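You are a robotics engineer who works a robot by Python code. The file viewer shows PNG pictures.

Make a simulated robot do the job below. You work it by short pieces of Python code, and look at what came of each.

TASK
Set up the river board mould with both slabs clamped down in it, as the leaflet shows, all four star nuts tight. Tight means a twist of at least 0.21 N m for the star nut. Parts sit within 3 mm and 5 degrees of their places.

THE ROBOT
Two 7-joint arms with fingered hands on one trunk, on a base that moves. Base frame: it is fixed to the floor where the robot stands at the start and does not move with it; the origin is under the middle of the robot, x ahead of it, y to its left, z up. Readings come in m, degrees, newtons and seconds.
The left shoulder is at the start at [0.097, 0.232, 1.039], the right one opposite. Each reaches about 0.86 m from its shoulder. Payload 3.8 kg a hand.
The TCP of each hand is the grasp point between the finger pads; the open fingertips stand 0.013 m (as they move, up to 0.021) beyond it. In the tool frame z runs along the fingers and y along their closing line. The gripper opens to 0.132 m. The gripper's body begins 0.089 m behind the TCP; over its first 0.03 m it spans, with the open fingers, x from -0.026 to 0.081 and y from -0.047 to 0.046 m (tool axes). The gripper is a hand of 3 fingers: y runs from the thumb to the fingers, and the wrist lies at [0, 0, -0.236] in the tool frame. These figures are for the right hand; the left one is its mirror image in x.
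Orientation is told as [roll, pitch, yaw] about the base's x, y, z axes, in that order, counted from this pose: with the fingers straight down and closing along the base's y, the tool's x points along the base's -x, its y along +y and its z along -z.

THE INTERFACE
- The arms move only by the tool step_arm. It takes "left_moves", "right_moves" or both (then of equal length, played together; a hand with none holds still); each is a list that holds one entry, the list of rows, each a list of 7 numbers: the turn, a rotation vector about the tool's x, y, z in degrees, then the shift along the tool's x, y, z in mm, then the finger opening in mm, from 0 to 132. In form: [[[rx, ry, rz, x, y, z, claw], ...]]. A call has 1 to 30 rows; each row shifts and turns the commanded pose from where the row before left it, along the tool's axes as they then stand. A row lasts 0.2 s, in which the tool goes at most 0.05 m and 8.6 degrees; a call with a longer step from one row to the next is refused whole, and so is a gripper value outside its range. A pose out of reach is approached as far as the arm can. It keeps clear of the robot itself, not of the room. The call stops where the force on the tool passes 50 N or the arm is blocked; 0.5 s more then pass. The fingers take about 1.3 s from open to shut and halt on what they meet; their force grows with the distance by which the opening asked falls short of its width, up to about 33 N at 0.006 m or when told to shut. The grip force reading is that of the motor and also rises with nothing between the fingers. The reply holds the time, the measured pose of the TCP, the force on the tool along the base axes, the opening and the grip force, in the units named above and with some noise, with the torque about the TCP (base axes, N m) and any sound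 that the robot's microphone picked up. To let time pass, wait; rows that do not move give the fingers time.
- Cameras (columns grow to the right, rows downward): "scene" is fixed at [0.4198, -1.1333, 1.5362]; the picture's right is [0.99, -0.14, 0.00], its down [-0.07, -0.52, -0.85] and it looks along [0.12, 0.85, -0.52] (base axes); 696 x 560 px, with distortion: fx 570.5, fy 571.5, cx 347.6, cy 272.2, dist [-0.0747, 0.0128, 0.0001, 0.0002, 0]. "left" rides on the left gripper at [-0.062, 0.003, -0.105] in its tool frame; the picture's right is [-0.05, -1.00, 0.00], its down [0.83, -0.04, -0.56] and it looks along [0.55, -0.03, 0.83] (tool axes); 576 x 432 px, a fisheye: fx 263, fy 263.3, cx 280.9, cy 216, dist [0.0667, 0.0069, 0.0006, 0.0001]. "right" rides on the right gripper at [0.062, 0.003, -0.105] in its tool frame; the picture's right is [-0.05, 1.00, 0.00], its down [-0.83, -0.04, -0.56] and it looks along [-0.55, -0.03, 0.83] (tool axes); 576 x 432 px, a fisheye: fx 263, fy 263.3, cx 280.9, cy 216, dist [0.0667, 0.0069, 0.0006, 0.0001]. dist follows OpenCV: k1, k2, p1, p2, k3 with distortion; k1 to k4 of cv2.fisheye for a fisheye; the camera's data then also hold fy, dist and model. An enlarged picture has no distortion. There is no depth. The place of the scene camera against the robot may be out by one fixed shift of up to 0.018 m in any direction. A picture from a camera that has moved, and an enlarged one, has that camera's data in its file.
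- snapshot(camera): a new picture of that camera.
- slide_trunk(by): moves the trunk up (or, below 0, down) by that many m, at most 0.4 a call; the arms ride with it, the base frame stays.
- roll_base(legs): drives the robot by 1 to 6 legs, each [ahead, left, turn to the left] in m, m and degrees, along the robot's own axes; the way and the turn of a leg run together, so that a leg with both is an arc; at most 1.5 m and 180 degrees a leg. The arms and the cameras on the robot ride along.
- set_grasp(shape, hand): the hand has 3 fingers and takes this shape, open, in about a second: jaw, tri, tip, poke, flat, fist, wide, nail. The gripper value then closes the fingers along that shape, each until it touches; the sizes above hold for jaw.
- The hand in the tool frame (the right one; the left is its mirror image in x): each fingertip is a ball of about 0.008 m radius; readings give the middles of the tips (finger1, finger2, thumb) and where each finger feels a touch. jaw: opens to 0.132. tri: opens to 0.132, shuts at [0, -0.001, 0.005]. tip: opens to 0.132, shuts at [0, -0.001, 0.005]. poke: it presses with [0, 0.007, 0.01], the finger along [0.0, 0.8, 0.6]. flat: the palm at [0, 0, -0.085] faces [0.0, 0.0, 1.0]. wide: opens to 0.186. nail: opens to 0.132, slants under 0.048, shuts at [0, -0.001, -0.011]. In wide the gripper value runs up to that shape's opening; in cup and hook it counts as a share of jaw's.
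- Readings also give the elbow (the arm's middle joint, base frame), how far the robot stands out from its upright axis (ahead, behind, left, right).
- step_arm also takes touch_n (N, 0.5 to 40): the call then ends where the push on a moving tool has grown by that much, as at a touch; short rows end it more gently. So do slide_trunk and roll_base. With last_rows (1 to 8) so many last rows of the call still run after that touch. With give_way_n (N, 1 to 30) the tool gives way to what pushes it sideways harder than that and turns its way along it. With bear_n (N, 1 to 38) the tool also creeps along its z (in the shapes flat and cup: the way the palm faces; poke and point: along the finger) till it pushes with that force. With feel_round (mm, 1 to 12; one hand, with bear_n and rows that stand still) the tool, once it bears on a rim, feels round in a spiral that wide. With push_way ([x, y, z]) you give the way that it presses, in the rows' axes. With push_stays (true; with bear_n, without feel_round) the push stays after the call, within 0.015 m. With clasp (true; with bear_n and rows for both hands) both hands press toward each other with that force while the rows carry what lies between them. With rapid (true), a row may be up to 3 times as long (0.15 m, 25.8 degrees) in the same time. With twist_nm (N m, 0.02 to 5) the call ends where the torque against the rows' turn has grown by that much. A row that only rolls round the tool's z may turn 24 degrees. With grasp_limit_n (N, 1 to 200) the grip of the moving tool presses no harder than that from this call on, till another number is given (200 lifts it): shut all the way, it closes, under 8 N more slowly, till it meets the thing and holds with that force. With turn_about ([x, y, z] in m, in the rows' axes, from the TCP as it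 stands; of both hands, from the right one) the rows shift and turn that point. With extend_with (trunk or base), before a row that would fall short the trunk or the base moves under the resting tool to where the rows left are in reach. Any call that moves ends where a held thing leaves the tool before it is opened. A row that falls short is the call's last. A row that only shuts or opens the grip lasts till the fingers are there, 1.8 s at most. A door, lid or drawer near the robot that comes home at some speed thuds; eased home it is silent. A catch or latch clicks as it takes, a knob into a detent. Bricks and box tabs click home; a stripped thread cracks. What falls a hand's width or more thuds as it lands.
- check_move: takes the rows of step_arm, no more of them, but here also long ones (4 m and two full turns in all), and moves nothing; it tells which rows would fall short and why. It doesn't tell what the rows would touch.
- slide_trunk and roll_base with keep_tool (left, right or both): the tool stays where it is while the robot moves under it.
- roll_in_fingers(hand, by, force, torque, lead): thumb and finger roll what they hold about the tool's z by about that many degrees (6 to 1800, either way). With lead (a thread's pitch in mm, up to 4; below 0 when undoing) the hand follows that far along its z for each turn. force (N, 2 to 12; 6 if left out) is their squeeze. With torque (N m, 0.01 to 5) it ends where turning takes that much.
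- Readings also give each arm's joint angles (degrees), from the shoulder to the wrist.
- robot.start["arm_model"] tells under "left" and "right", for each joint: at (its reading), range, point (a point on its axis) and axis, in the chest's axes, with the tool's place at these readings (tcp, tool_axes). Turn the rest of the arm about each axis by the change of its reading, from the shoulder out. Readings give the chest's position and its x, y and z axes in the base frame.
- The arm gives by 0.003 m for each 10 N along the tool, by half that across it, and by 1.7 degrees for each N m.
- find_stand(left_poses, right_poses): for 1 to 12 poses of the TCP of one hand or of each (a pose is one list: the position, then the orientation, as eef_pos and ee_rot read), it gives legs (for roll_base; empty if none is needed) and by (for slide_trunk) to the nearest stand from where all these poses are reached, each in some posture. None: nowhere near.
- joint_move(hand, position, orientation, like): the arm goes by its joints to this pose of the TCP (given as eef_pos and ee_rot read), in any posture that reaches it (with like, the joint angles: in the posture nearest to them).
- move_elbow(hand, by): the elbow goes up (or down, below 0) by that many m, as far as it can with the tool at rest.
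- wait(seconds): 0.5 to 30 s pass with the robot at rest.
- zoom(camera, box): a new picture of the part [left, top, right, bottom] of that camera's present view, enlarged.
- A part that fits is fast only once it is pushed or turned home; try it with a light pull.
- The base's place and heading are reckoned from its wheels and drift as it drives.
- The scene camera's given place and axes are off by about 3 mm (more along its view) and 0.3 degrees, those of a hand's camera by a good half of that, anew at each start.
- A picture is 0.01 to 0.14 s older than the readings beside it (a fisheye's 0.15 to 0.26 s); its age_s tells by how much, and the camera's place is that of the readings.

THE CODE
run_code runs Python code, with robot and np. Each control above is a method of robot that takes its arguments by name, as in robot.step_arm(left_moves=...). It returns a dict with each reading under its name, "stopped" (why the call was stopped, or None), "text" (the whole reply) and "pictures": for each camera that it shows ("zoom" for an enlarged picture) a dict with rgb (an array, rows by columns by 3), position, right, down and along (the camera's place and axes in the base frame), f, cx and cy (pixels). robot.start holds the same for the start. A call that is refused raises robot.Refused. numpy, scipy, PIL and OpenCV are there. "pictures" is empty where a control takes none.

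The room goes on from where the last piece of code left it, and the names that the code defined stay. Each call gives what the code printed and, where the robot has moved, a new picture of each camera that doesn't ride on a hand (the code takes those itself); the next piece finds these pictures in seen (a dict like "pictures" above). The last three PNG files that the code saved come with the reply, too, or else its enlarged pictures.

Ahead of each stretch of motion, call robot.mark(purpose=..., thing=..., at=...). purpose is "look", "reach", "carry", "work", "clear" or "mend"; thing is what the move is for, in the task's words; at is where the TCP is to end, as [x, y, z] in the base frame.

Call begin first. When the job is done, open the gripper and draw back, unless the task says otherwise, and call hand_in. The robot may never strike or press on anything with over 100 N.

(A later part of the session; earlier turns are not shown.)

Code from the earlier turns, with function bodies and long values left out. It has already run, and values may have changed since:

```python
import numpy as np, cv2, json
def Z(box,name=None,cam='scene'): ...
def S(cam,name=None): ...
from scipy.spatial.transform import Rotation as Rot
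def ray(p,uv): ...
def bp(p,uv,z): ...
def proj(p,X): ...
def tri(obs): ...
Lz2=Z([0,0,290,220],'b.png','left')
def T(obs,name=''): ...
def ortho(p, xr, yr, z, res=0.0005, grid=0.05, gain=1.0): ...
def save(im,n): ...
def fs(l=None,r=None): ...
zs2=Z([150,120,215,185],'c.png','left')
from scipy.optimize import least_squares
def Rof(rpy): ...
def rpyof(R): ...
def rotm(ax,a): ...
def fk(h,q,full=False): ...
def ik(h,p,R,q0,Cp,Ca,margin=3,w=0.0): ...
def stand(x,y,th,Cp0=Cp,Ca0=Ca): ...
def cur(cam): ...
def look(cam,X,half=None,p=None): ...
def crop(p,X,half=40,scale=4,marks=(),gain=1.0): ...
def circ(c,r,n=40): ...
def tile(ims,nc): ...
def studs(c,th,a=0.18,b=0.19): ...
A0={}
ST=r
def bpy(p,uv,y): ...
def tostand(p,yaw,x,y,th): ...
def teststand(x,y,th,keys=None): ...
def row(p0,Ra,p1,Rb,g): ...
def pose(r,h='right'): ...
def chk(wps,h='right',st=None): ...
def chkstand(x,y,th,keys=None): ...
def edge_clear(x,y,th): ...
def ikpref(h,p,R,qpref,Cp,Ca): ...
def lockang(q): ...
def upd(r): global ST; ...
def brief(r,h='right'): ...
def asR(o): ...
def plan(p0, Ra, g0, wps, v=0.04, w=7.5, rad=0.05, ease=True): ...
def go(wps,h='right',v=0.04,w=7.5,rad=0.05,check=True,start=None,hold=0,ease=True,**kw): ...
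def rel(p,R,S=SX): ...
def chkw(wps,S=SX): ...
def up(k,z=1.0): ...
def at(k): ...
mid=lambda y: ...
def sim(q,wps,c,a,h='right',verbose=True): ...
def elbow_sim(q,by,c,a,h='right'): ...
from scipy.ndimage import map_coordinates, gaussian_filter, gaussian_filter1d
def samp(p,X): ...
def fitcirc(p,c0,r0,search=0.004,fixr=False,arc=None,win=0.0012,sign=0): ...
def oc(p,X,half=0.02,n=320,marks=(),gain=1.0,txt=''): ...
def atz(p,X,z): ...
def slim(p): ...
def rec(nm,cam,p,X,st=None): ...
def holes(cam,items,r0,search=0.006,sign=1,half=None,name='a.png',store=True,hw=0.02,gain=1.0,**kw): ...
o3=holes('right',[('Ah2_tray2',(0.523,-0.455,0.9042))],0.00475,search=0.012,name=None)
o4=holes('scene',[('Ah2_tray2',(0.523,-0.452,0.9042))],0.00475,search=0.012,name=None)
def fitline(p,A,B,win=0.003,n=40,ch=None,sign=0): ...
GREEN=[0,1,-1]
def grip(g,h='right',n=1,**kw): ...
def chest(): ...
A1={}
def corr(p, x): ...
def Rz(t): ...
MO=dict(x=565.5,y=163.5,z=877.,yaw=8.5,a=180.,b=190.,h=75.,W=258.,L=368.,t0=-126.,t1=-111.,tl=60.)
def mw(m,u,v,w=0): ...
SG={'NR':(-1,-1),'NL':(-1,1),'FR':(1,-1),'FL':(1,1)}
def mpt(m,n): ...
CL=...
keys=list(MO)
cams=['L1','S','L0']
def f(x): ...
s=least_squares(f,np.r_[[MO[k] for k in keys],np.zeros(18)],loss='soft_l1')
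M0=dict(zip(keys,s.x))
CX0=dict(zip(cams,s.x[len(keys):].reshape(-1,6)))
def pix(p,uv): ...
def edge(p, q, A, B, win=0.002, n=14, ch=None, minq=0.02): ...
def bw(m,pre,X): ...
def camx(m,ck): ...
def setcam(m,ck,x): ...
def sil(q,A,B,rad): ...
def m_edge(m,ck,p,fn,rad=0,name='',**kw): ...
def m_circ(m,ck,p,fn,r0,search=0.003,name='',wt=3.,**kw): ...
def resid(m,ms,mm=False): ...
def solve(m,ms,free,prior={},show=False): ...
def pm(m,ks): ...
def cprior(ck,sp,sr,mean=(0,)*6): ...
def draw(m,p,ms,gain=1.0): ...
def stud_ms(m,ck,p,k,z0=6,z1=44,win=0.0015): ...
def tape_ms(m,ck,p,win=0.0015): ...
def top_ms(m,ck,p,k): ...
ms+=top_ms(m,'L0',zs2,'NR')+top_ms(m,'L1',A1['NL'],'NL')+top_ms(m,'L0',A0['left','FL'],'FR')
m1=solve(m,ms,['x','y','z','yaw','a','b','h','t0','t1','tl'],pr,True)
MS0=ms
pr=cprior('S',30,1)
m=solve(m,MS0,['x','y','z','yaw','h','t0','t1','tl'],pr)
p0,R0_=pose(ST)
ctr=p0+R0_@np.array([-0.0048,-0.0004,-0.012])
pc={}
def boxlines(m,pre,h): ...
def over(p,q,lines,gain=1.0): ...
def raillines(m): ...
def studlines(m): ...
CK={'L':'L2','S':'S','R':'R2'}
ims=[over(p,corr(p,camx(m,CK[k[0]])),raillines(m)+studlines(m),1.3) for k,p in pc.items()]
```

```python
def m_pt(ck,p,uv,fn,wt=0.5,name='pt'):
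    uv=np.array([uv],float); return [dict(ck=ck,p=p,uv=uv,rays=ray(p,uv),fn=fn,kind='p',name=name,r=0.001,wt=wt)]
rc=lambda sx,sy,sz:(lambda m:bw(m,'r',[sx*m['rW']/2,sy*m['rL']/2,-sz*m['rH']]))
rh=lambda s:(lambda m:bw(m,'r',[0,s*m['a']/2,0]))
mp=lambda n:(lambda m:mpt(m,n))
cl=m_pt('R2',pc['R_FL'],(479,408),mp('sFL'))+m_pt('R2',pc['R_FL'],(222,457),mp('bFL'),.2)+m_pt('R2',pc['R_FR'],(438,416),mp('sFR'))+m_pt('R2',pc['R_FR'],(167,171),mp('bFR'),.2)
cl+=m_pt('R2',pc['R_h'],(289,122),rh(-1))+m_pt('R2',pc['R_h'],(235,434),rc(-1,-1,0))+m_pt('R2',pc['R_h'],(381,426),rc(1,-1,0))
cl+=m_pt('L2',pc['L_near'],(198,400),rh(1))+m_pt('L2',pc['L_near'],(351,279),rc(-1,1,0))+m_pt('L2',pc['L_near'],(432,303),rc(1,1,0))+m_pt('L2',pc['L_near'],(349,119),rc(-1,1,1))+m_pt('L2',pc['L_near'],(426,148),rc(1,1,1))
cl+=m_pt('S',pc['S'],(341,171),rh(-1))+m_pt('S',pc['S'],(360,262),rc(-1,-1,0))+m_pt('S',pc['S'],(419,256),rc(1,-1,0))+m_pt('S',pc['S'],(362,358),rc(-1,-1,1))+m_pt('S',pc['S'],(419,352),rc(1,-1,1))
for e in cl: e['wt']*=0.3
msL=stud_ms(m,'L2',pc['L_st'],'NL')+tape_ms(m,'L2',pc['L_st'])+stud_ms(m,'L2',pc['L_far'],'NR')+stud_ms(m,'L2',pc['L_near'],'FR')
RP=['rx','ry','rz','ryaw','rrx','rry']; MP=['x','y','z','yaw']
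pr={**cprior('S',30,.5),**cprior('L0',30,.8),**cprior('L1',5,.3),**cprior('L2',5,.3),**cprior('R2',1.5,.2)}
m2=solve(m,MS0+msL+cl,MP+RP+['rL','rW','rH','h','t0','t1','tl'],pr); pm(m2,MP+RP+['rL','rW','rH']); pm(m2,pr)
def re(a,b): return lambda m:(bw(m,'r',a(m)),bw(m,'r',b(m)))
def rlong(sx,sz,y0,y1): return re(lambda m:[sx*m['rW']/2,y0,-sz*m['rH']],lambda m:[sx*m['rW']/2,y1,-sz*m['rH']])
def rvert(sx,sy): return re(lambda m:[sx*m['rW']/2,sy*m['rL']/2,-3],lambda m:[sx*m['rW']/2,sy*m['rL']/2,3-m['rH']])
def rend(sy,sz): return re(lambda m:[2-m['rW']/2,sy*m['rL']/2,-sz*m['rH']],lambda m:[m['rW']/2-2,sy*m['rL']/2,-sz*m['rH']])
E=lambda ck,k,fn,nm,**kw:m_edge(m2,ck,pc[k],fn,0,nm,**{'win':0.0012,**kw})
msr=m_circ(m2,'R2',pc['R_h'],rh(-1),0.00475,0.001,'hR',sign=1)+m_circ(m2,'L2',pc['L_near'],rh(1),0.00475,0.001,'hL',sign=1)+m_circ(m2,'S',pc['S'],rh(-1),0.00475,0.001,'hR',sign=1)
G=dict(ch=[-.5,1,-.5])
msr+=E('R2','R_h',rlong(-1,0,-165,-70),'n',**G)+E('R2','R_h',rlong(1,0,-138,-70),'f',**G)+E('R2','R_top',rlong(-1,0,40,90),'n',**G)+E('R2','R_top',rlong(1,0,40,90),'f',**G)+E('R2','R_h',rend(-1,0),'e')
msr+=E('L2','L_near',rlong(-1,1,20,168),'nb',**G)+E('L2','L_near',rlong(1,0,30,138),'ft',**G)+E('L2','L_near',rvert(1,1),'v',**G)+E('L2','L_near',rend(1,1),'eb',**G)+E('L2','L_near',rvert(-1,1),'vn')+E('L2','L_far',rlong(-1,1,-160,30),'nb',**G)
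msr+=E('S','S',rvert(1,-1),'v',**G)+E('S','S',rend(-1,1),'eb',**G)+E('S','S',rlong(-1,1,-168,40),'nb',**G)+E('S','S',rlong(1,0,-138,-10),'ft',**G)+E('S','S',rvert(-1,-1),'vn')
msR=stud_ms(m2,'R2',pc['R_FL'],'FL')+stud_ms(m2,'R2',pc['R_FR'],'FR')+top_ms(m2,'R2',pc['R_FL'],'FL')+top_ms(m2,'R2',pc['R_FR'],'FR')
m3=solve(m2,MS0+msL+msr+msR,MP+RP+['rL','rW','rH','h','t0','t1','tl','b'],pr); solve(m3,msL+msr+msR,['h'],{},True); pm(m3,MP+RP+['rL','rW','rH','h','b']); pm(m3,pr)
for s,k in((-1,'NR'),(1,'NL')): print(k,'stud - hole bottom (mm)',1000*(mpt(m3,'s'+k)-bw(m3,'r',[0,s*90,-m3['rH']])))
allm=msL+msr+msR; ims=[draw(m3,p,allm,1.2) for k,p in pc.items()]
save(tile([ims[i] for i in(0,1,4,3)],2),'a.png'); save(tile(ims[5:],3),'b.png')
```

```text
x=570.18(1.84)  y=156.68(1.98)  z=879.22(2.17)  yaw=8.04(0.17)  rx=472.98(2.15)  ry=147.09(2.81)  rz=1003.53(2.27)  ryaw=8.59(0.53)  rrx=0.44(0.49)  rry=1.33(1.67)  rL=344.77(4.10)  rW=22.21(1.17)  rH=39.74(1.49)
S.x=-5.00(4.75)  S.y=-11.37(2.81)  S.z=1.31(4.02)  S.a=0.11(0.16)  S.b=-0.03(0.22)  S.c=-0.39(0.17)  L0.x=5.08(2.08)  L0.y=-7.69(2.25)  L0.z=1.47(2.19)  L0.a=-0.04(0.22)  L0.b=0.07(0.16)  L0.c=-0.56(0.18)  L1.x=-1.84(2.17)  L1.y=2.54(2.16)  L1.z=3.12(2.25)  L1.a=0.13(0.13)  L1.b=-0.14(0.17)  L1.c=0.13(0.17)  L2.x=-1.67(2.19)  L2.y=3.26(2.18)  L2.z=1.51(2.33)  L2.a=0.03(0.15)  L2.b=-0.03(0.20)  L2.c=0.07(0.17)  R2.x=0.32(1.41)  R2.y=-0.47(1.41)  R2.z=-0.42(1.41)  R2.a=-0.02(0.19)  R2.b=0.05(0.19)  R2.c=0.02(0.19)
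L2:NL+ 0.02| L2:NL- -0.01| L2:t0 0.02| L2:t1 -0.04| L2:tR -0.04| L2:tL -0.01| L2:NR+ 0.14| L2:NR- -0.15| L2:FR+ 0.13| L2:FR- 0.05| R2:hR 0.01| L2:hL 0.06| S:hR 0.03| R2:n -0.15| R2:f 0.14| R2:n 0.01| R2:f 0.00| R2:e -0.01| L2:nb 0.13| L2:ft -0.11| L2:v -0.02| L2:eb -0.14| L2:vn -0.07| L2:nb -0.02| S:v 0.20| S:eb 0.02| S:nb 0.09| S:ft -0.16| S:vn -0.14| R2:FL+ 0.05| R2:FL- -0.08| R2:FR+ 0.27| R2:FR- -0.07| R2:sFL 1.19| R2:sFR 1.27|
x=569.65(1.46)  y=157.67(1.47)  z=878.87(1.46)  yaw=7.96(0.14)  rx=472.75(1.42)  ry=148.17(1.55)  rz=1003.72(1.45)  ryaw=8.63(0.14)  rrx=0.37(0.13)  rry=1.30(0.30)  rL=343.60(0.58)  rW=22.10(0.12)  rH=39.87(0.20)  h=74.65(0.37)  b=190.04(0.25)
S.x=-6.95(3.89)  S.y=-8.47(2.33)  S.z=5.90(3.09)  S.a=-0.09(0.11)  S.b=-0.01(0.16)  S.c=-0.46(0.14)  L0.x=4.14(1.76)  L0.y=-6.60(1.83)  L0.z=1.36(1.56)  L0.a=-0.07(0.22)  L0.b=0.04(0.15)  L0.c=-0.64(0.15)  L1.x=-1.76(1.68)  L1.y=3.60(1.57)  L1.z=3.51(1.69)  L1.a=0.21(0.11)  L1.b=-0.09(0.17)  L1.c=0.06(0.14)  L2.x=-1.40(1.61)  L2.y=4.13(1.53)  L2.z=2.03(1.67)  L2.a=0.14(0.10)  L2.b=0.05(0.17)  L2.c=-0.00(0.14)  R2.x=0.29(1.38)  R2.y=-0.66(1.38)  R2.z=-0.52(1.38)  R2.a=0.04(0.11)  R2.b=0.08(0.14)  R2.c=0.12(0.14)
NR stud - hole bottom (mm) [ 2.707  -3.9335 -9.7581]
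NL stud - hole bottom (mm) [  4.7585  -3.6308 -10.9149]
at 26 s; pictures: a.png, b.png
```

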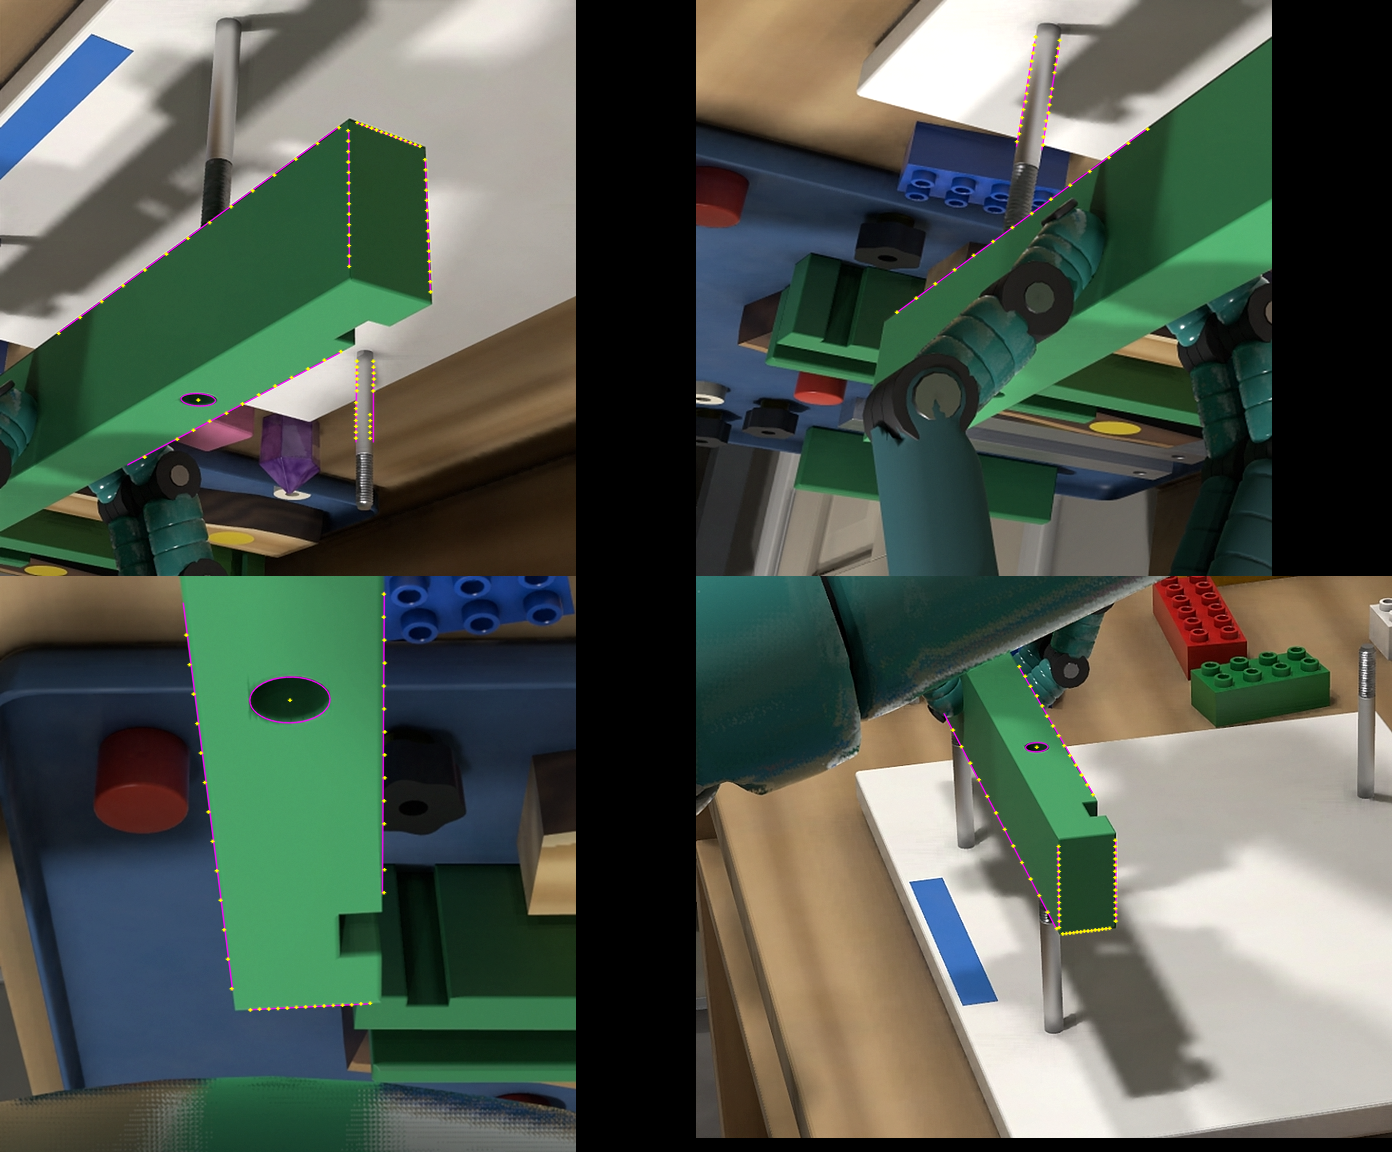

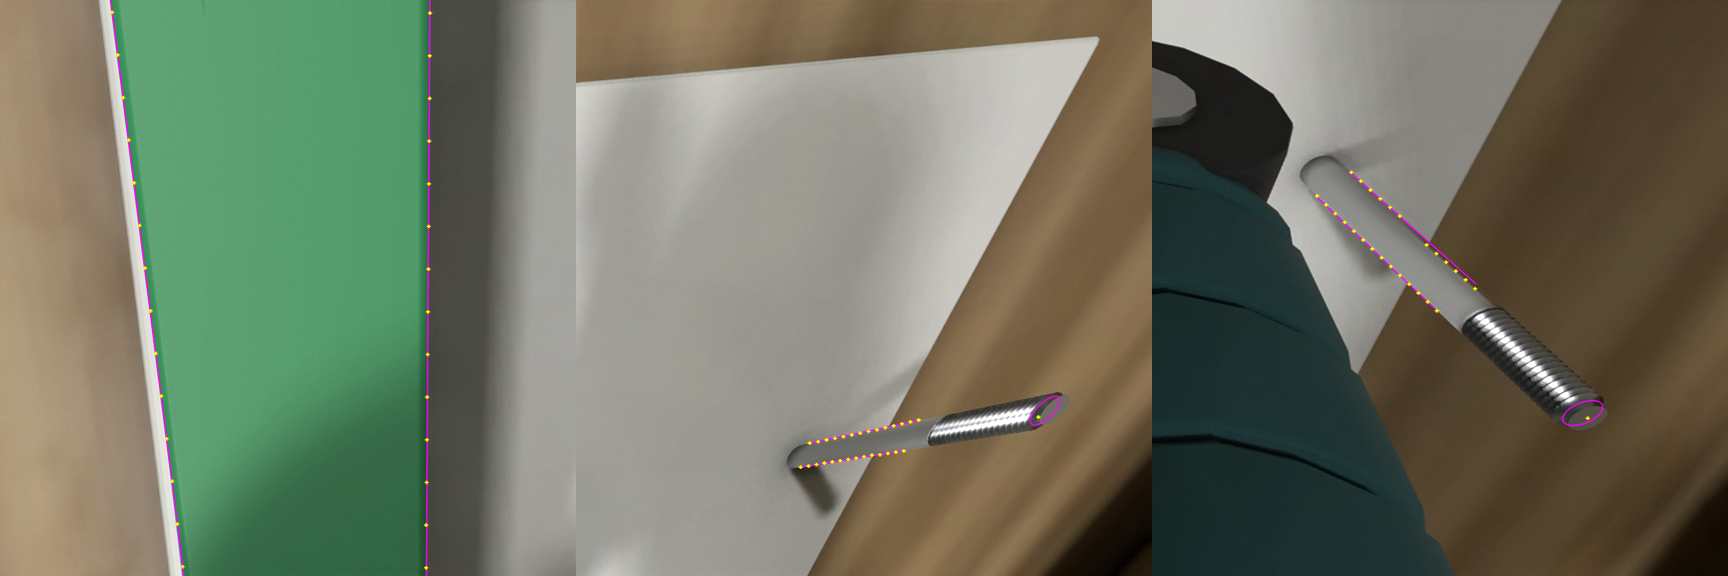

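```python
msR=stud_ms(m2,'R2',pc['R_FL'],'FL')+stud_ms(m2,'R2',pc['R_FR'],'FR',z1=28)+m_pt('R2',pc['R_FL'],(479,408),mp('sFL'),1.)+m_pt('R2',pc['R_FR'],(438,416),mp('sFR'),1.)
m3=solve(m3,MS0+msL+msr+msR,MP+RP+['rL','rW','rH','h','t0','t1','tl','b'],pr); solve(m3,msR,['h'],{},True); pm(m3,MP+RP+['rL','rW','rH','h','b']); pm(m3,pr)
for s,k in((-1,'NR'),(1,'NL')): print(k,'stud - hole bottom (mm)',1000*(mpt(m3,'s'+k)-bw(m3,'r',[0,s*90,-m3['rH']])))
def bR(m,pre): return Rz(m[pre+'yaw'])@Rot.from_euler('xy',[m[pre+'rx'],m[pre+'ry']],degrees=True).as_matrix()
def tool_for(m,pre,pos,R,tool=None):
    # tool pose that brings the body's origin to pos with rotation R
    p,Rt=tool or pose(ST); D=R@bR(m,pre).T
    return np.array(pos)+D@(p-bw(m,pre,[0,0,0])),D@Rt
def carry_model(m,pre,t0,t1):
    m=dict(m); D=t1[1]@t0[1].T; o=t1[0]+D@(bw(m,pre,[0,0,0])-t0[0]); e=Rot.from_matrix(D@bR(m,pre)).as_euler('xyz',degrees=True)
    m.update({pre+'x':o[0]*1000,pre+'y':o[1]*1000,pre+'z':o[2]*1000,pre+'rx':e[0],pre+'ry':e[1],pre+'yaw':e[2]}); return m
t0=pose(ST)
tp,tR=tool_for(m3,'r',mw(m3,-m3['b']/2,0,m3['h']+40+4),Rz(m3['yaw'])); print(tp,rpyof(tR))
r=go([(tp,tR)],v=0.004,hold=2)
m4=carry_model(m3,'r',t0,pose(ST))
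def remeasure_near(m,tag):
    global pc,m2
    L,R_='L'+tag,'R'+tag
    m=dict(m); setcam(m,L,camx(m,'L2')); setcam(m,R_,camx(m,'R2'))
    cur('left');cur('right');cur('scene'); pc={}
    pc['L_near']=look('left',bw(m,'r',[0,130,-20]),55); pc['L_far']=look('left',bw(m,'r',[0,-90,-40]),42); pc['L_st']=look('left',mpt(m,'bNL')+[0,-0.02,0.01],45)
    pc['S']=look('scene',bw(m,'r',[0,-90,-50]),48); pc['R_h']=look('right',bw(m,'r',[0,-115,0]),42); pc['R_top']=Z([215,0,335,110],None,'right'); pc['R_FL']=look('right',mw(m,95,90,25),40); pc['R_FR']=look('right',mw(m,95,-90,35),40)
    prr={**cprior('S',0.3,.02,camx(m,'S')),**cprior(L,1.5,.2,camx(m,L)),**cprior(R_,1,.2,camx(m,R_))}
    for win in (0.002,0.001):
        E=lambda ck,k,fn,nm,**kw:m_edge(m,ck,pc[k],fn,0,nm,**{'win':win,**kw})
        ms=stud_ms(m,L,pc['L_st'],'NL',win=win)+tape_ms(m,L,pc['L_st'],win)+stud_ms(m,L,pc['L_far'],'NR',win=win)+stud_ms(m,L,pc['L_near'],'FR',win=win)
        ms+=m_circ(m,R_,pc['R_h'],rh(-1),0.00475,win*1.5,'hR',sign=1)+m_circ(m,L,pc['L_near'],rh(1),0.00475,win*1.5,'hL',sign=1)+m_circ(m,'S',pc['S'],rh(-1),0.00475,win*1.5,'hR',sign=1)
        ms+=E(R_,'R_h',rlong(-1,0,-165,-70),'n',**G)+E(R_,'R_h',rlong(1,0,-138,-70),'f',**G)+E(R_,'R_top',rlong(-1,0,40,90),'n',**G)+E(R_,'R_top',rlong(1,0,40,90),'f',**G)+E(R_,'R_h',rend(-1,0),'e')
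        ms+=E(L,'L_near',rlong(-1,1,20,168),'nb',**G)+E(L,'L_near',rlong(1,0,30,138),'ft',**G)+E(L,'L_near',rvert(1,1),'v',**G)+E(L,'L_near',rend(1,1),'eb',**G)+E(L,'L_near',rvert(-1,1),'vn')+E(L,'L_far',rlong(-1,1,-160,30),'nb',**G)
        ms+=E('S','S',rvert(1,-1),'v',**G)+E('S','S',rend(-1,1),'eb',**G)+E('S','S',rlong(-1,1,-168,40),'nb',**G)+E('S','S',rlong(1,0,-138,-10),'ft',**G)+E('S','S',rvert(-1,-1),'vn')
        ms+=stud_ms(m,R_,pc['R_FL'],'FL',win=win)+stud_ms(m,R_,pc['R_FR'],'FR',z1=28,win=win)+stud_ms(m,'S',pc['S'],'NR',z1=40,win=win)+tape_ms(m,'S',pc['S'],win)
        m=solve(m,ms,RP,prr,win<0.0015)
    pm(m,RP); pm(m,prr)
    for s,k in((-1,'NR'),(1,'NL')): print(k,'stud - hole bottom (mm)',1000*(mpt(m,'s'+k)-bw(m,'r',[0,s*90,-m['rH']])))
    ims=[draw(m,p,ms,1.2) for k,p in pc.items()]; save(tile([ims[i] for i in(0,1,4,3)],2),'a.png')
    return m
m5=remeasure_near(m4,'3')
```

```text
R2:FL+ 0.08| R2:FL- -0.04| R2:FR+ 0.04| R2:FR- -0.01| R2:pt 0.42| R2:pt 0.32|
x=569.64(1.45)  y=158.01(1.46)  z=879.34(1.46)  yaw=7.93(0.14)  rx=472.53(1.41)  ry=149.00(1.51)  rz=1004.21(1.44)  ryaw=8.67(0.14)  rrx=0.49(0.11)  rry=1.34(0.30)  rL=343.42(0.56)  rW=21.99(0.11)  rH=39.80(0.19)  h=74.85(0.36)  b=190.01(0.24)
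S.x=-8.32(3.89)  S.y=-7.81(2.26)  S.z=6.30(3.07)  S.a=-0.09(0.11)  S.b=-0.08(0.16)  S.c=-0.48(0.14)  L0.x=3.79(1.73)  L0.y=-6.03(1.81)  L0.z=2.03(1.56)  L0.a=-0.11(0.22)  L0.b=-0.00(0.15)  L0.c=-0.67(0.15)  L1.x=-1.49(1.68)  L1.y=3.93(1.56)  L1.z=4.32(1.67)  L1.a=0.25(0.11)  L1.b=-0.07(0.17)  L1.c=0.02(0.14)  L2.x=-1.06(1.59)  L2.y=4.42(1.53)  L2.z=2.53(1.66)  L2.a=0.16(0.10)  L2.b=0.05(0.16)  L2.c=-0.04(0.14)  R2.x=0.24(1.38)  R2.y=-0.72(1.38)  R2.z=-0.64(1.38)  R2.a=0.07(0.10)  R2.b=0.14(0.12)  R2.c=0.16(0.14)
NR stud - hole bottom (mm) [ 2.8419 -4.4618 -9.464 ]
NL stud - hole bottom (mm) [  5.1229  -4.1227 -10.9964]
[0.4748 0.1475 0.9881] [  1.3463  -0.6744 -82.65  ]
t 26.8 pos [0.4739 0.1491 0.9881] rot [1.4, -0.6, -82.2] F [-0.4, -0.4, -2.2] M [0.05, -0.01, 0.0] w 0.017 gf 33.0 q [114.7, 33.9, -75.0, 106.5, 100.4, -89.0, 116.1] stopped: None
   > right_touch: [[0.0105, 0.0121, 0.0046], [-0.0121, 0.0132, 0.0048], [-0.0002, -0.0103, 0.0037]]
   > right joints allow a turn about the tool's z of: [90.0, -290.0]
L3:NL+ -0.03| L3:NL- -0.00| L3:t0 -0.01| L3:t1 0.04| L3:tR 0.09| L3:tL -0.03| L3:NR+ 0.13| L3:NR- -0.11| L3:FR+ 0.94| L3:FR- -0.34| R3:hR 0.02| L3:hL 0.07| S:hR 0.06| R3:n -0.11| R3:f 0.12| R3:n 0.03| R3:f -0.01| R3:e -0.04| L3:nb 0.15| L3:ft -0.08| L3:v 0.04| L3:eb -0.07| L3:vn -0.18| L3:nb -0.16| S:v 0.16| S:eb -0.09| S:nb 0.10| S:ft -0.09| S:vn -0.12| R3:FL+ -0.01| R3:FL- -0.13| R3:FR+ 0.03| R3:FR- -0.00| S:NR+ 0.10| S:NR- -0.10| S:t0 0.11| S:t1 -0.10| S:tR -0.12| S:tL 0.10|
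rx=475.13(0.13)  ry=146.14(0.25)  rz=998.29(0.16)  ryaw=8.23(0.05)  rrx=0.15(0.08)  rry=-0.00(0.20)
S.x=-8.33(0.25)  S.y=-7.87(0.29)  S.z=6.29(0.27)  S.a=-0.09(0.01)  S.b=-0.08(0.02)  S.c=-0.49(0.01)  L3.x=-1.97(0.53)  L3.y=4.23(0.36)  L3.z=2.72(0.71)  L3.a=0.22(0.07)  L3.b=0.05(0.11)  L3.c=0.06(0.04)  R3.x=0.44(0.26)  R3.y=-0.13(0.35)  R3.z=-2.20(0.33)  R3.a=0.13(0.08)  R3.b=0.05(0.11)  R3.c=0.19(0.05)
NR stud - hole bottom (mm) [-0.0439 -1.409  -4.0603]
NL stud - hole bottom (mm) [ 0.8993 -1.2744 -4.5385]
at 27 s; pictures: scene, a.png
```

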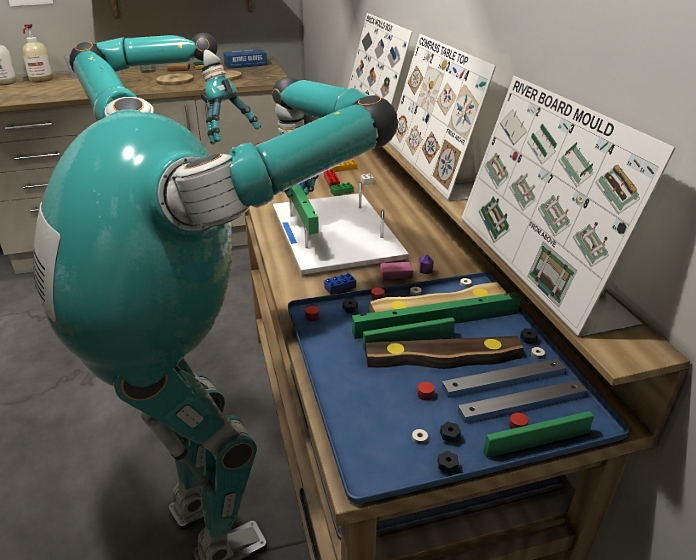

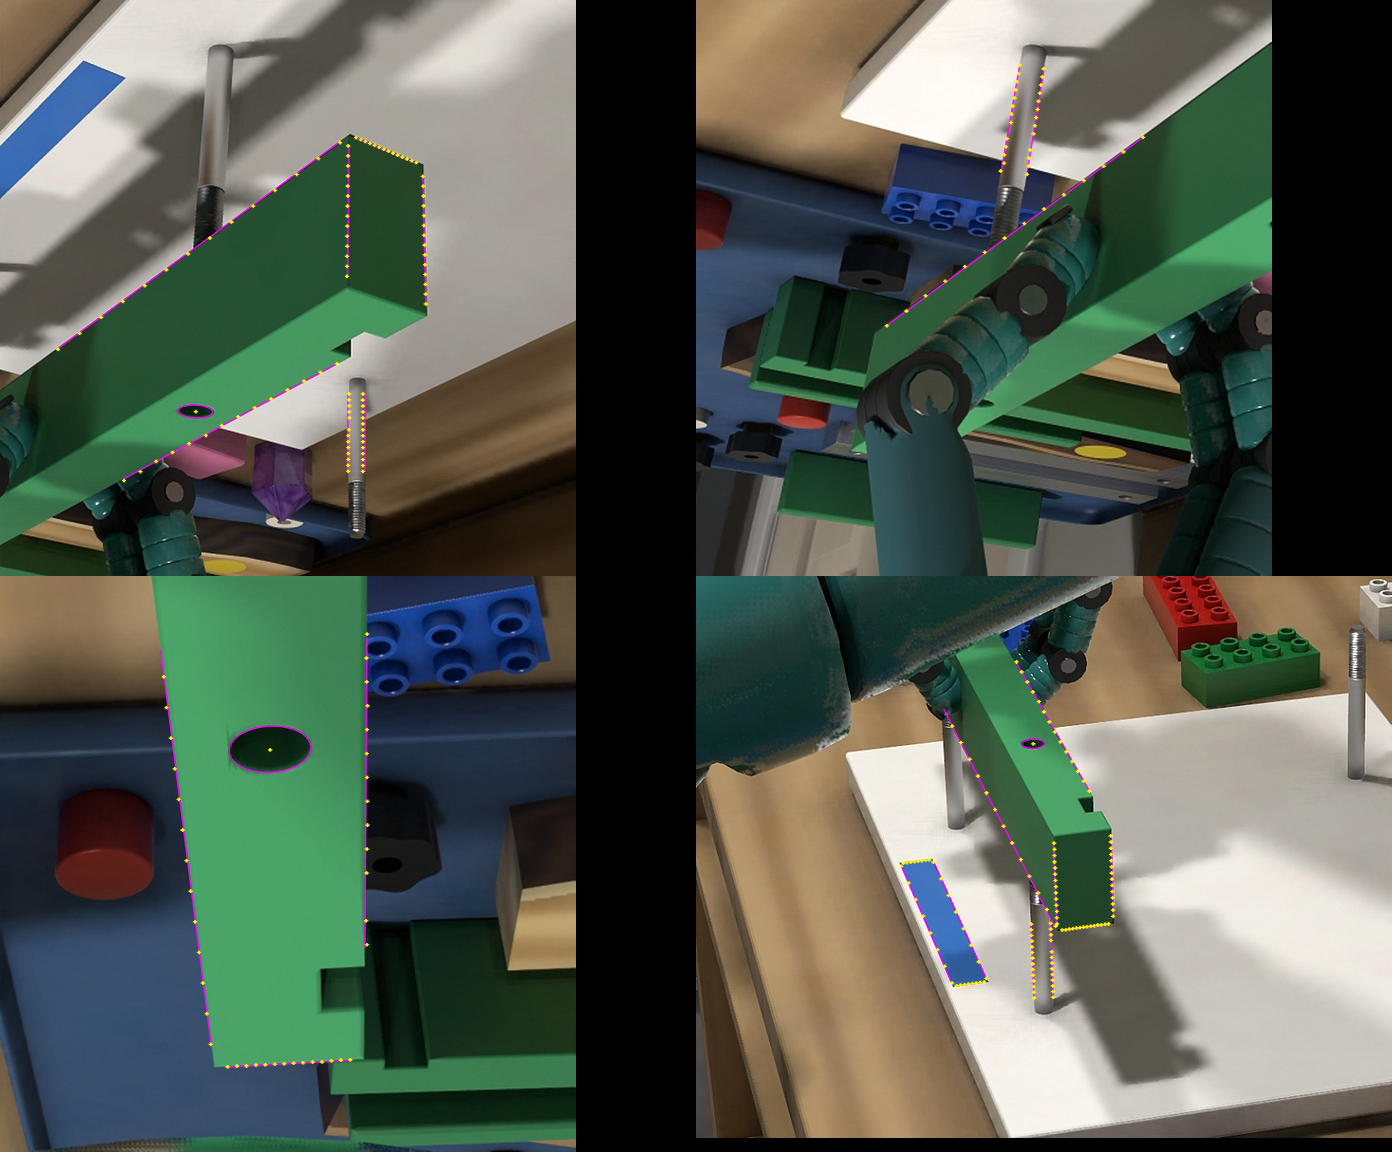

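```python
def shift(d,rot=(0,0,0),h='right',v=0.004,**kw):
    p,R=pose(ST,h); return go([(p+np.array(d)/1000,Rot.from_rotvec(rot,degrees=True).as_matrix()@R)],h,v=v,**kw)
p,R=pose(ST); Rn=Rz(-0.25)@R
r=go([(p+[0.0003,-0.001,-0.002],Rn),(p+[0.0003,-0.001,-0.016],Rn)],v=0.003,rad=0.001,touch_n=6,hold=2)
```

```text
t 28.8 pos [0.4748 0.1471 0.9719] rot [1.4, -0.6, -82.7] F [-0.1, 0.0, -2.5] M [-0.01, -0.01, 0.05] w 0.0166 gf 33.3 q [113.2, 33.8, -76.1, 107.3, 98.6, -87.8, 117.1] stopped: None
   > right_touch: [[0.0107, 0.0102, 0.0054], [-0.0118, 0.0112, 0.0051], [-0.0003, -0.0111, 0.0045]]
   > right joints allow a turn about the tool's z of: [90.0, -290.0]
at 29 s; pictures: scene
```

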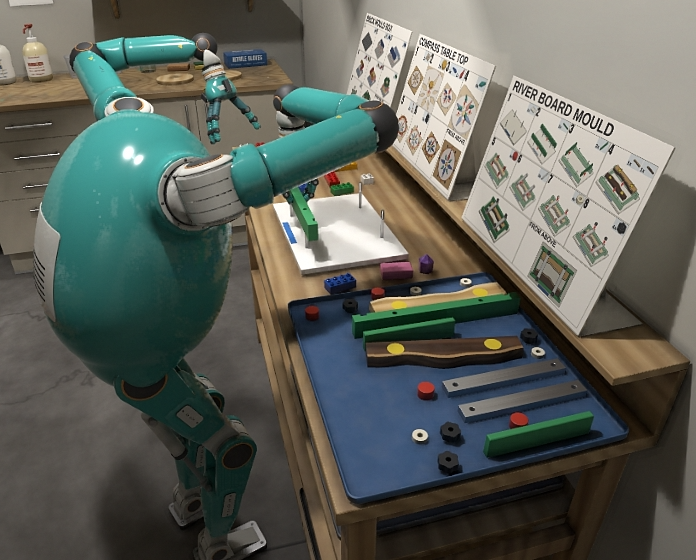

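```python
p,R=pose(ST)
r=go([((p[0],p[1],0.906),R)],v=0.005,touch_n=8,hold=2)
cur('left'); save(look('left',mw(m5,-95,40,20),80)['rgb'],'a.png')
```

```text
t 32.6 pos [0.4744 0.1473 0.9078] rot [1.4, -0.6, -82.6] F [-0.4, 0.0, -2.2] M [0.04, 0.02, 0.03] w 0.0166 gf 32.4 q [107.8, 31.4, -81.2, 107.4, 91.5, -83.0, 118.0] stopped: stopped in row 16 (right hand): the force on the tool changed by as much as was asked; the commanded pose now lies on the row's line, as far along as the tool got
   > right_touch: [[0.0105, 0.0113, 0.0049], [-0.0116, 0.0104, 0.0049], [0.0009, -0.0119, 0.0043]]
   > right joints allow a turn about the tool's z of: [50.0, -290.0]
   > stopped in row 16 (right hand): the force on the tool changed by as much as was asked; the commanded pose now lies on the row's line, as far along as the tool got
at 33 s; pictures: scene, a.png
```

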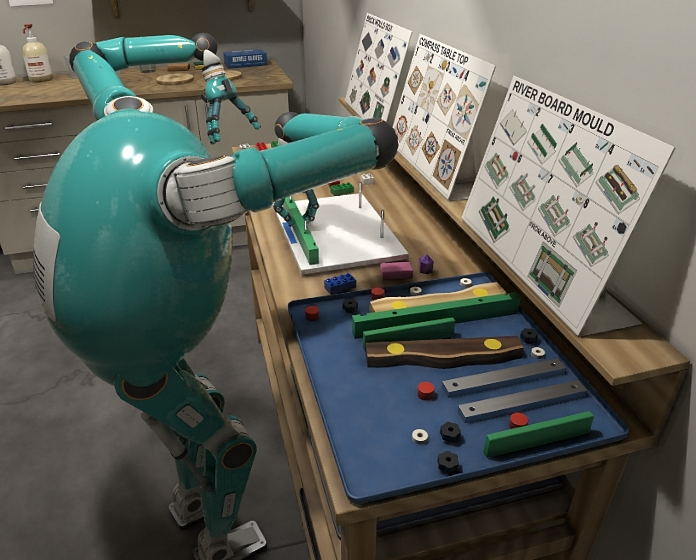

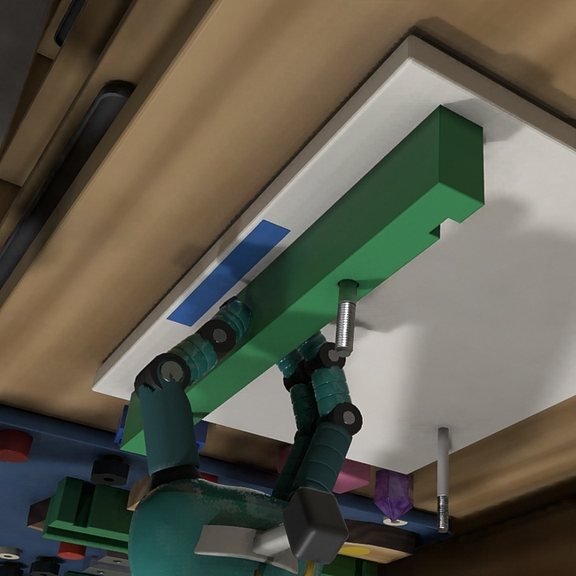

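```python
MM=dict(m5)
def SC(p): return corr(p,camx(MM,'S'))
cur('scene')
def sfit(X,r0,search=0.012,sign=1,**kw):
    p=SC(look('scene',X)); cc,rr,e=fitcirc(p,X,r0,search,sign=sign,**kw); return p,cc,rr,e
pb1=sfit((0.631,-0.265,0.903),0.0046); pb2=sfit((0.811,-0.245,0.903),0.0046)
print(pb1[1:],pb2[1:],np.linalg.norm(pb1[1]-pb2[1]))
print('check A hole',atz(SC(o4[0][0]),SC(o4[0][0])['position']+ray(SC(o4[0][0]),proj(o4[0][0],o4[0][1]))[0],0.903),atz(o3[0][0],o3[0][1],0.903))
zt7=SC(Z([330,265,560,400]))
save(ortho(zt7,(0.52,0.92),(-0.45,-0.1),0.885,0.0004,gain=1.2),'a.png')
```

```text
(array([ 0.6315, -0.268 ,  0.903 ]), np.float64(0.004394769103182833), np.float64(0.08502970671184036)) (array([ 0.8111, -0.2505,  0.903 ]), np.float64(0.004489437988584836), np.float64(0.09132475446105362)) 0.1805362859417957
check A hole [ 0.5294 -0.4539  0.903 ] [ 0.5278 -0.4555  0.903 ]
at 33 s; pictures: a.png
```

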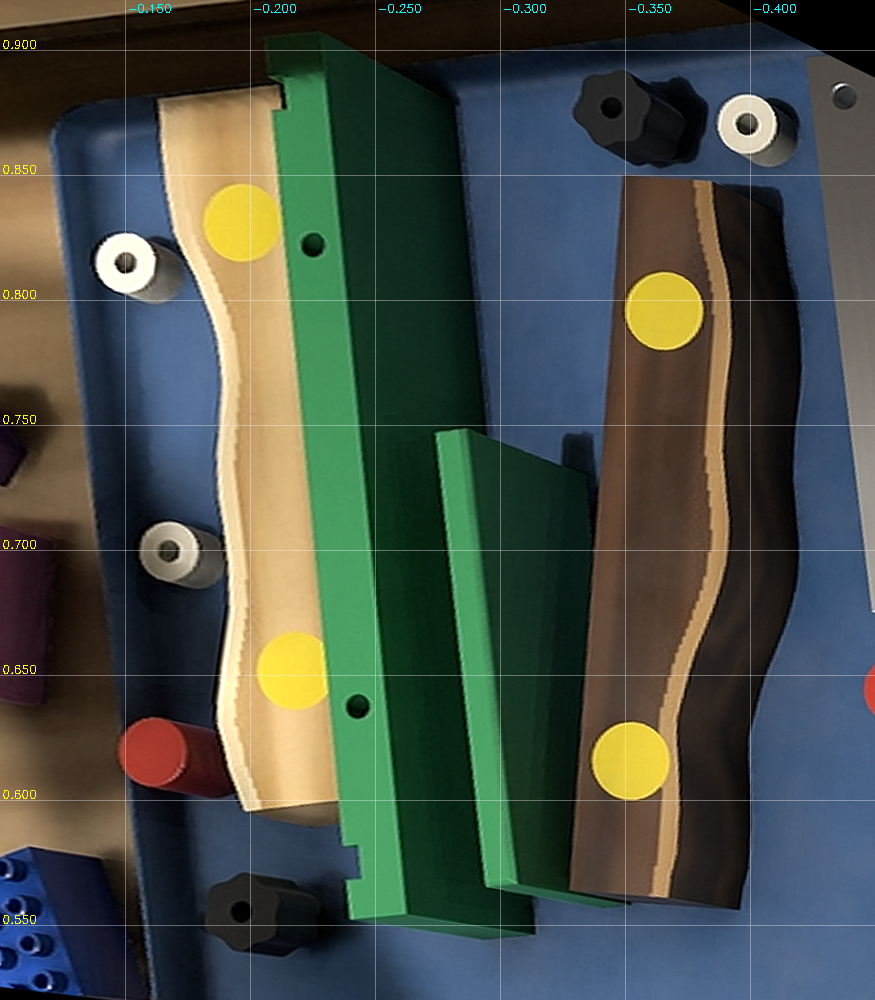

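```python
robot.mark(purpose='clear',thing='long rail',at=[0.4744,0.1473,0.99])
grip(38)
p,R=pose(ST)
robot.mark(purpose='reach',thing='second long rail',at=[0.748,-0.256,0.898])
r=go([((p[0],p[1],1.0),R,38),((0.62,-0.05,1.0),-40,36),((0.746,-0.2565,0.975),5.5,34),((0.746,-0.2565,0.945),5.5,34)],v=0.04,rad=[0.03,0.1,0.025],hold=2)
save(cur('right')['rgb'],'a.png')
pw=Z([130,0,440,300],None,'right')
save(ortho(pw,(0.62,0.86),(-0.36,-0.17),0.902,0.00025,grid=0.02,gain=1.2),'b.png')
```

```text
t 33.7 pos [0.4744 0.1472 0.9078] rot [1.4, -0.6, -82.7] F [0.7, -0.1, 0.0] M [-0.01, -0.02, 0.04] w 0.0375 gf 0.1 q [107.8, 31.3, -81.2, 107.4, 91.4, -83.0, 118.0] stopped: None
   > right joints allow a turn about the tool's z of: [50.0, -290.0]
   tips [[0.0117, 0.0265, 0.005], [-0.0113, 0.0266, 0.0039], [0.0, -0.0274, 0.0036]]
t 37.6 pos [ 0.7461 -0.2562  0.9465] rot [0.2, 0.0, 5.4] F [0.9, -0.3, 0.7] M [-0.03, -0.04, 0.03] w 0.0352 gf 0.3 q [80.0, 99.0, -68.2, 103.4, 101.2, -80.6, -44.7] stopped: None
   > right joints allow a turn about the tool's z of: [210.0, -120.0]
at 38 s; pictures: scene, a.png, b.png
```

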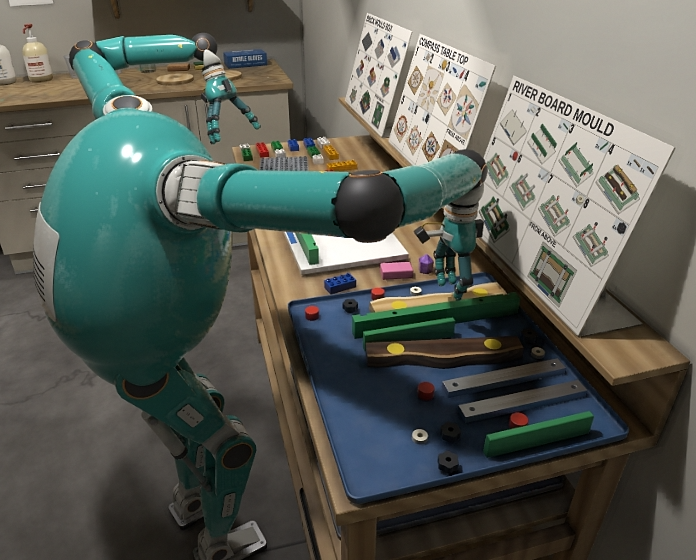

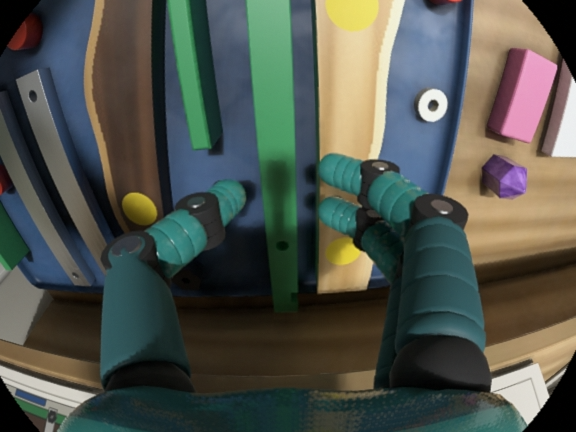

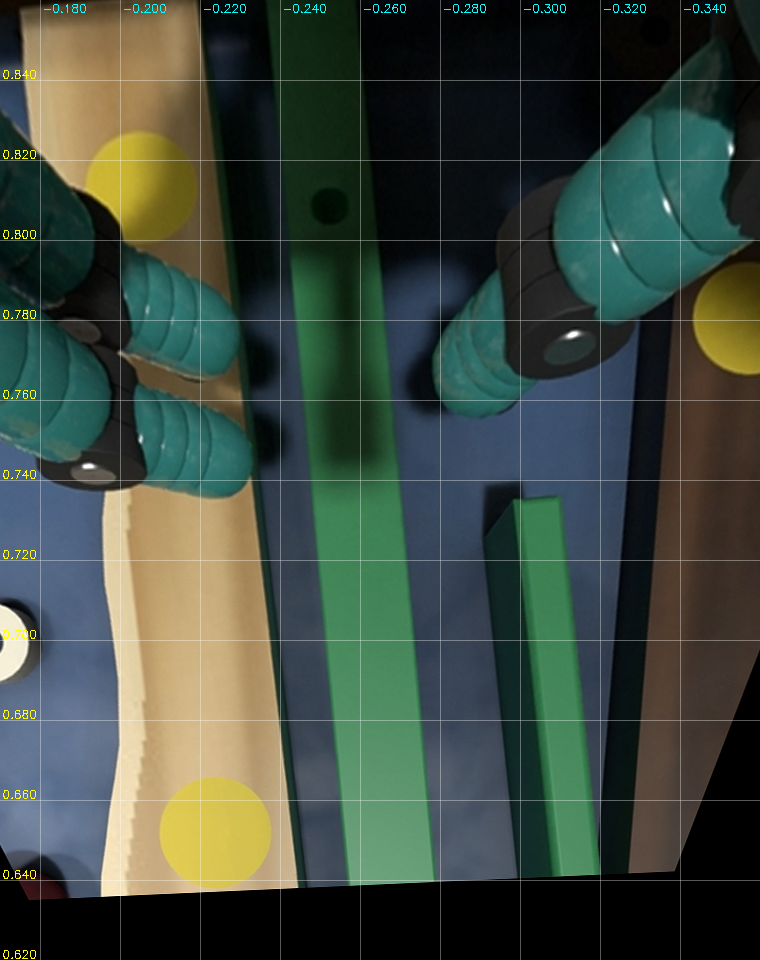

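```python
def strip(p,A,B,wd,win=0.004,**kw):
    A=np.array(A,float);B=np.array(B,float); u=(B-A)/np.linalg.norm(B-A); nn=np.array([-u[1],u[0],0])
    e1=fitline(p,A+nn*wd/2,B+nn*wd/2,win,**kw); e2=fitline(p,A-nn*wd/2,B-nn*wd/2,win,**kw)
    a_,b_=(e1[0]+e2[0])/2,(e1[1]+e2[1])/2; yaw=np.degrees(np.arctan2(*(b_-a_)[[1,0]]))
    print('strip',a_,b_,'yaw %.2f w %.2f %.2f e %.2f %.2f'%(yaw,1000*np.linalg.norm(e1[0]-e2[0]),1000*np.linalg.norm(e1[1]-e2[1]),e1[2],e2[2])); return a_,b_,yaw
a_,b_,yB=strip(pw,(0.645,-0.2675,0.9015),(0.79,-0.2545,0.9015),0.022,ch=GREEN)
oh=holes('right',[('Bh2',(0.809,-0.252,0.902))],0.00475,name=None)
u=(b_-a_)/np.linalg.norm(b_-a_); hB=oh[0][1]; gp=hB-u*0.064; print(gp, a_+u*((gp-a_)@u))
gp=a_+u*((gp-a_)@u)
r=go([((gp[0],gp[1],0.925),yB,30),((gp[0],gp[1],0.898),yB,30)],v=0.01,rad=0.005,touch_n=3,hold=1)
print(r['right_fingertips'])
save(cur('right')['rgb'],'a.png')
oh=holes('right',[('Bh2',hB)],0.00475,name=None)
```

```text
strip [ 0.645  -0.2673  0.9015] [ 0.79   -0.2541  0.9015] yaw 5.23 w 22.57 22.75 e 0.09 0.08
Bh2 right [ 0.8087 -0.2522  0.902 ] r 4.74 e 0.04 f 1845
[ 0.745  -0.2581  0.902 ] [ 0.745  -0.2582  0.9015]
t 40.4 pos [ 0.7436 -0.2566  0.9003] rot [-0.2, 0.1, 5.4] F [-0.6, 0.2, 0.9] M [0.03, -0.01, 0.02] w 0.029 gf 0.0 q [75.3, 96.7, -70.0, 103.7, 97.8, -74.9, -43.5] stopped: stopped in row 8 (right hand): the force on the tool changed by as much as was asked; the commanded pose now lies on the row's line, as far along as the tool got
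   > right joints allow a turn about the tool's z of: [210.0, -120.0]
   > stopped in row 8 (right hand): the force on the tool changed by as much as was asked; the commanded pose now lies on the row's line, as far along as the tool got
[[0.0122, 0.0231, 0.0041], [-0.0126, 0.0232, 0.0047], [0.0002, -0.0237, 0.0041]]
Bh2 right [ 0.8102 -0.252   0.902 ] r 4.77 e 0.05 f 1724
at 40 s; pictures: scene, a.png
```

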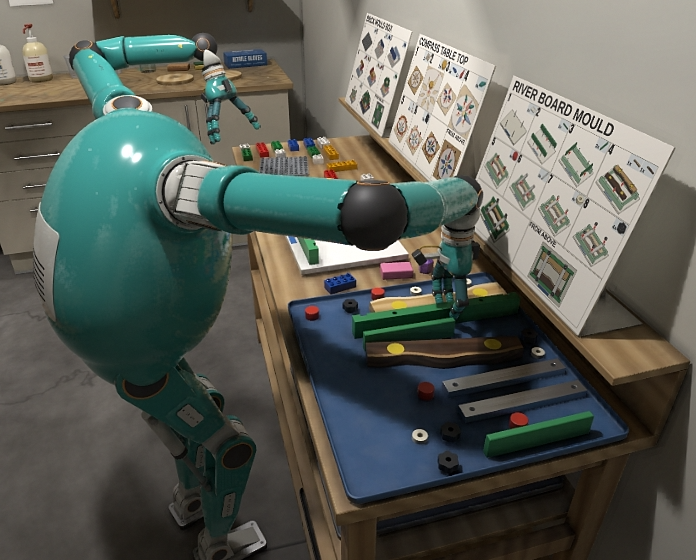

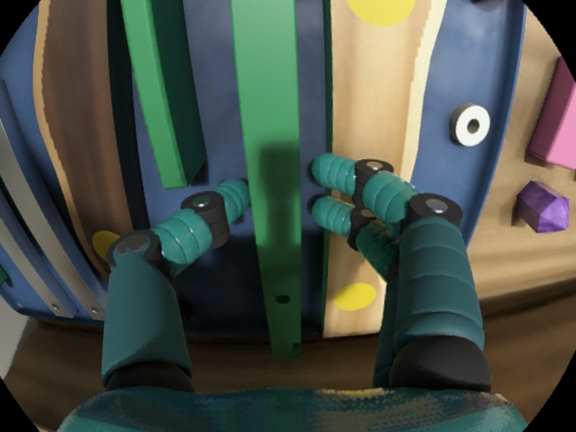

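```python
p,R=pose(ST)
r=go([(p+[0.0002,-0.0015,0],R,24),(p+[0.0002,-0.0015,-0.003],R,24)],v=0.0015,rad=0.0001,ease=False)
r=grip(0,n=2)
tg=pose(ST); oh=holes('right',[('Bh2g',hB)],0.00475,name=None,store=False); print('hole in tool',tg[1].T@(oh[0][1]-tg[0]))
hBg=oh[0][1]
robot.mark(purpose='carry',thing='second long rail',at=[0.66,0.196,0.912])
p,R=pose(ST)
r=go([(p+[0,0,0.05],R)],v=0.02,hold=1)
save(cur('right')['rgb'],'a.png'); cur('scene'); save(look('scene',p+[0,0,0.02],100)['rgb'],'b.png')
```

```text
t 41.7 pos [ 0.7437 -0.2584  0.8958] rot [-0.2, 0.1, 5.4] F [0.6, 0.0, 0.8] M [0.01, 0.02, 0.01] w 0.0251 gf 0.1 q [74.9, 96.8, -70.1, 103.6, 97.6, -74.4, -43.7] stopped: None
   > right_touch: [[0.0126, 0.0264, 0.0109], -, -]
   > right joints allow a turn about the tool's z of: [210.0, -120.0]
t 42.9 pos [ 0.7431 -0.2585  0.8951] rot [-0.2, 0.1, 5.4] F [-1.2, 0.9, 0.4] M [0.02, 0.0, -0.01] w 0.018 gf 32.7 q [74.8, 96.8, -70.1, 103.6, 97.6, -74.3, -43.7] stopped: None
   > right_touch: [[0.012, 0.0121, 0.0047], [-0.011, 0.0125, 0.0052], [-0.0005, -0.0097, 0.0029]]
   > right joints allow a turn about the tool's z of: [210.0, -120.0]
   tips [[0.0122, 0.0173, 0.0052], [-0.0119, 0.0171, 0.0046], [0.0005, -0.0144, 0.003]]
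Bh2g right [ 0.8119 -0.2498  0.902 ] r 4.78 e 0.04 f 1705
hole in tool [-0.0693  0.0022 -0.007 ]
t 44.3 pos [ 0.7454 -0.2575  0.945 ] rot [-0.2, 0.0, 5.4] F [0.2, 0.7, -2.8] M [-0.02, -0.07, 0.0] w 0.018 gf 32.8 q [78.5, 98.9, -66.5, 103.6, 100.6, -81.1, -44.4] stopped: None
   > right_touch: [[0.0119, 0.0116, 0.0046], [-0.0124, 0.0121, 0.0041], [-0.0001, -0.0096, 0.0028]]
   > right joints allow a turn about the tool's z of: [210.0, -120.0]
at 44 s; pictures: scene, a.png, b.png
```

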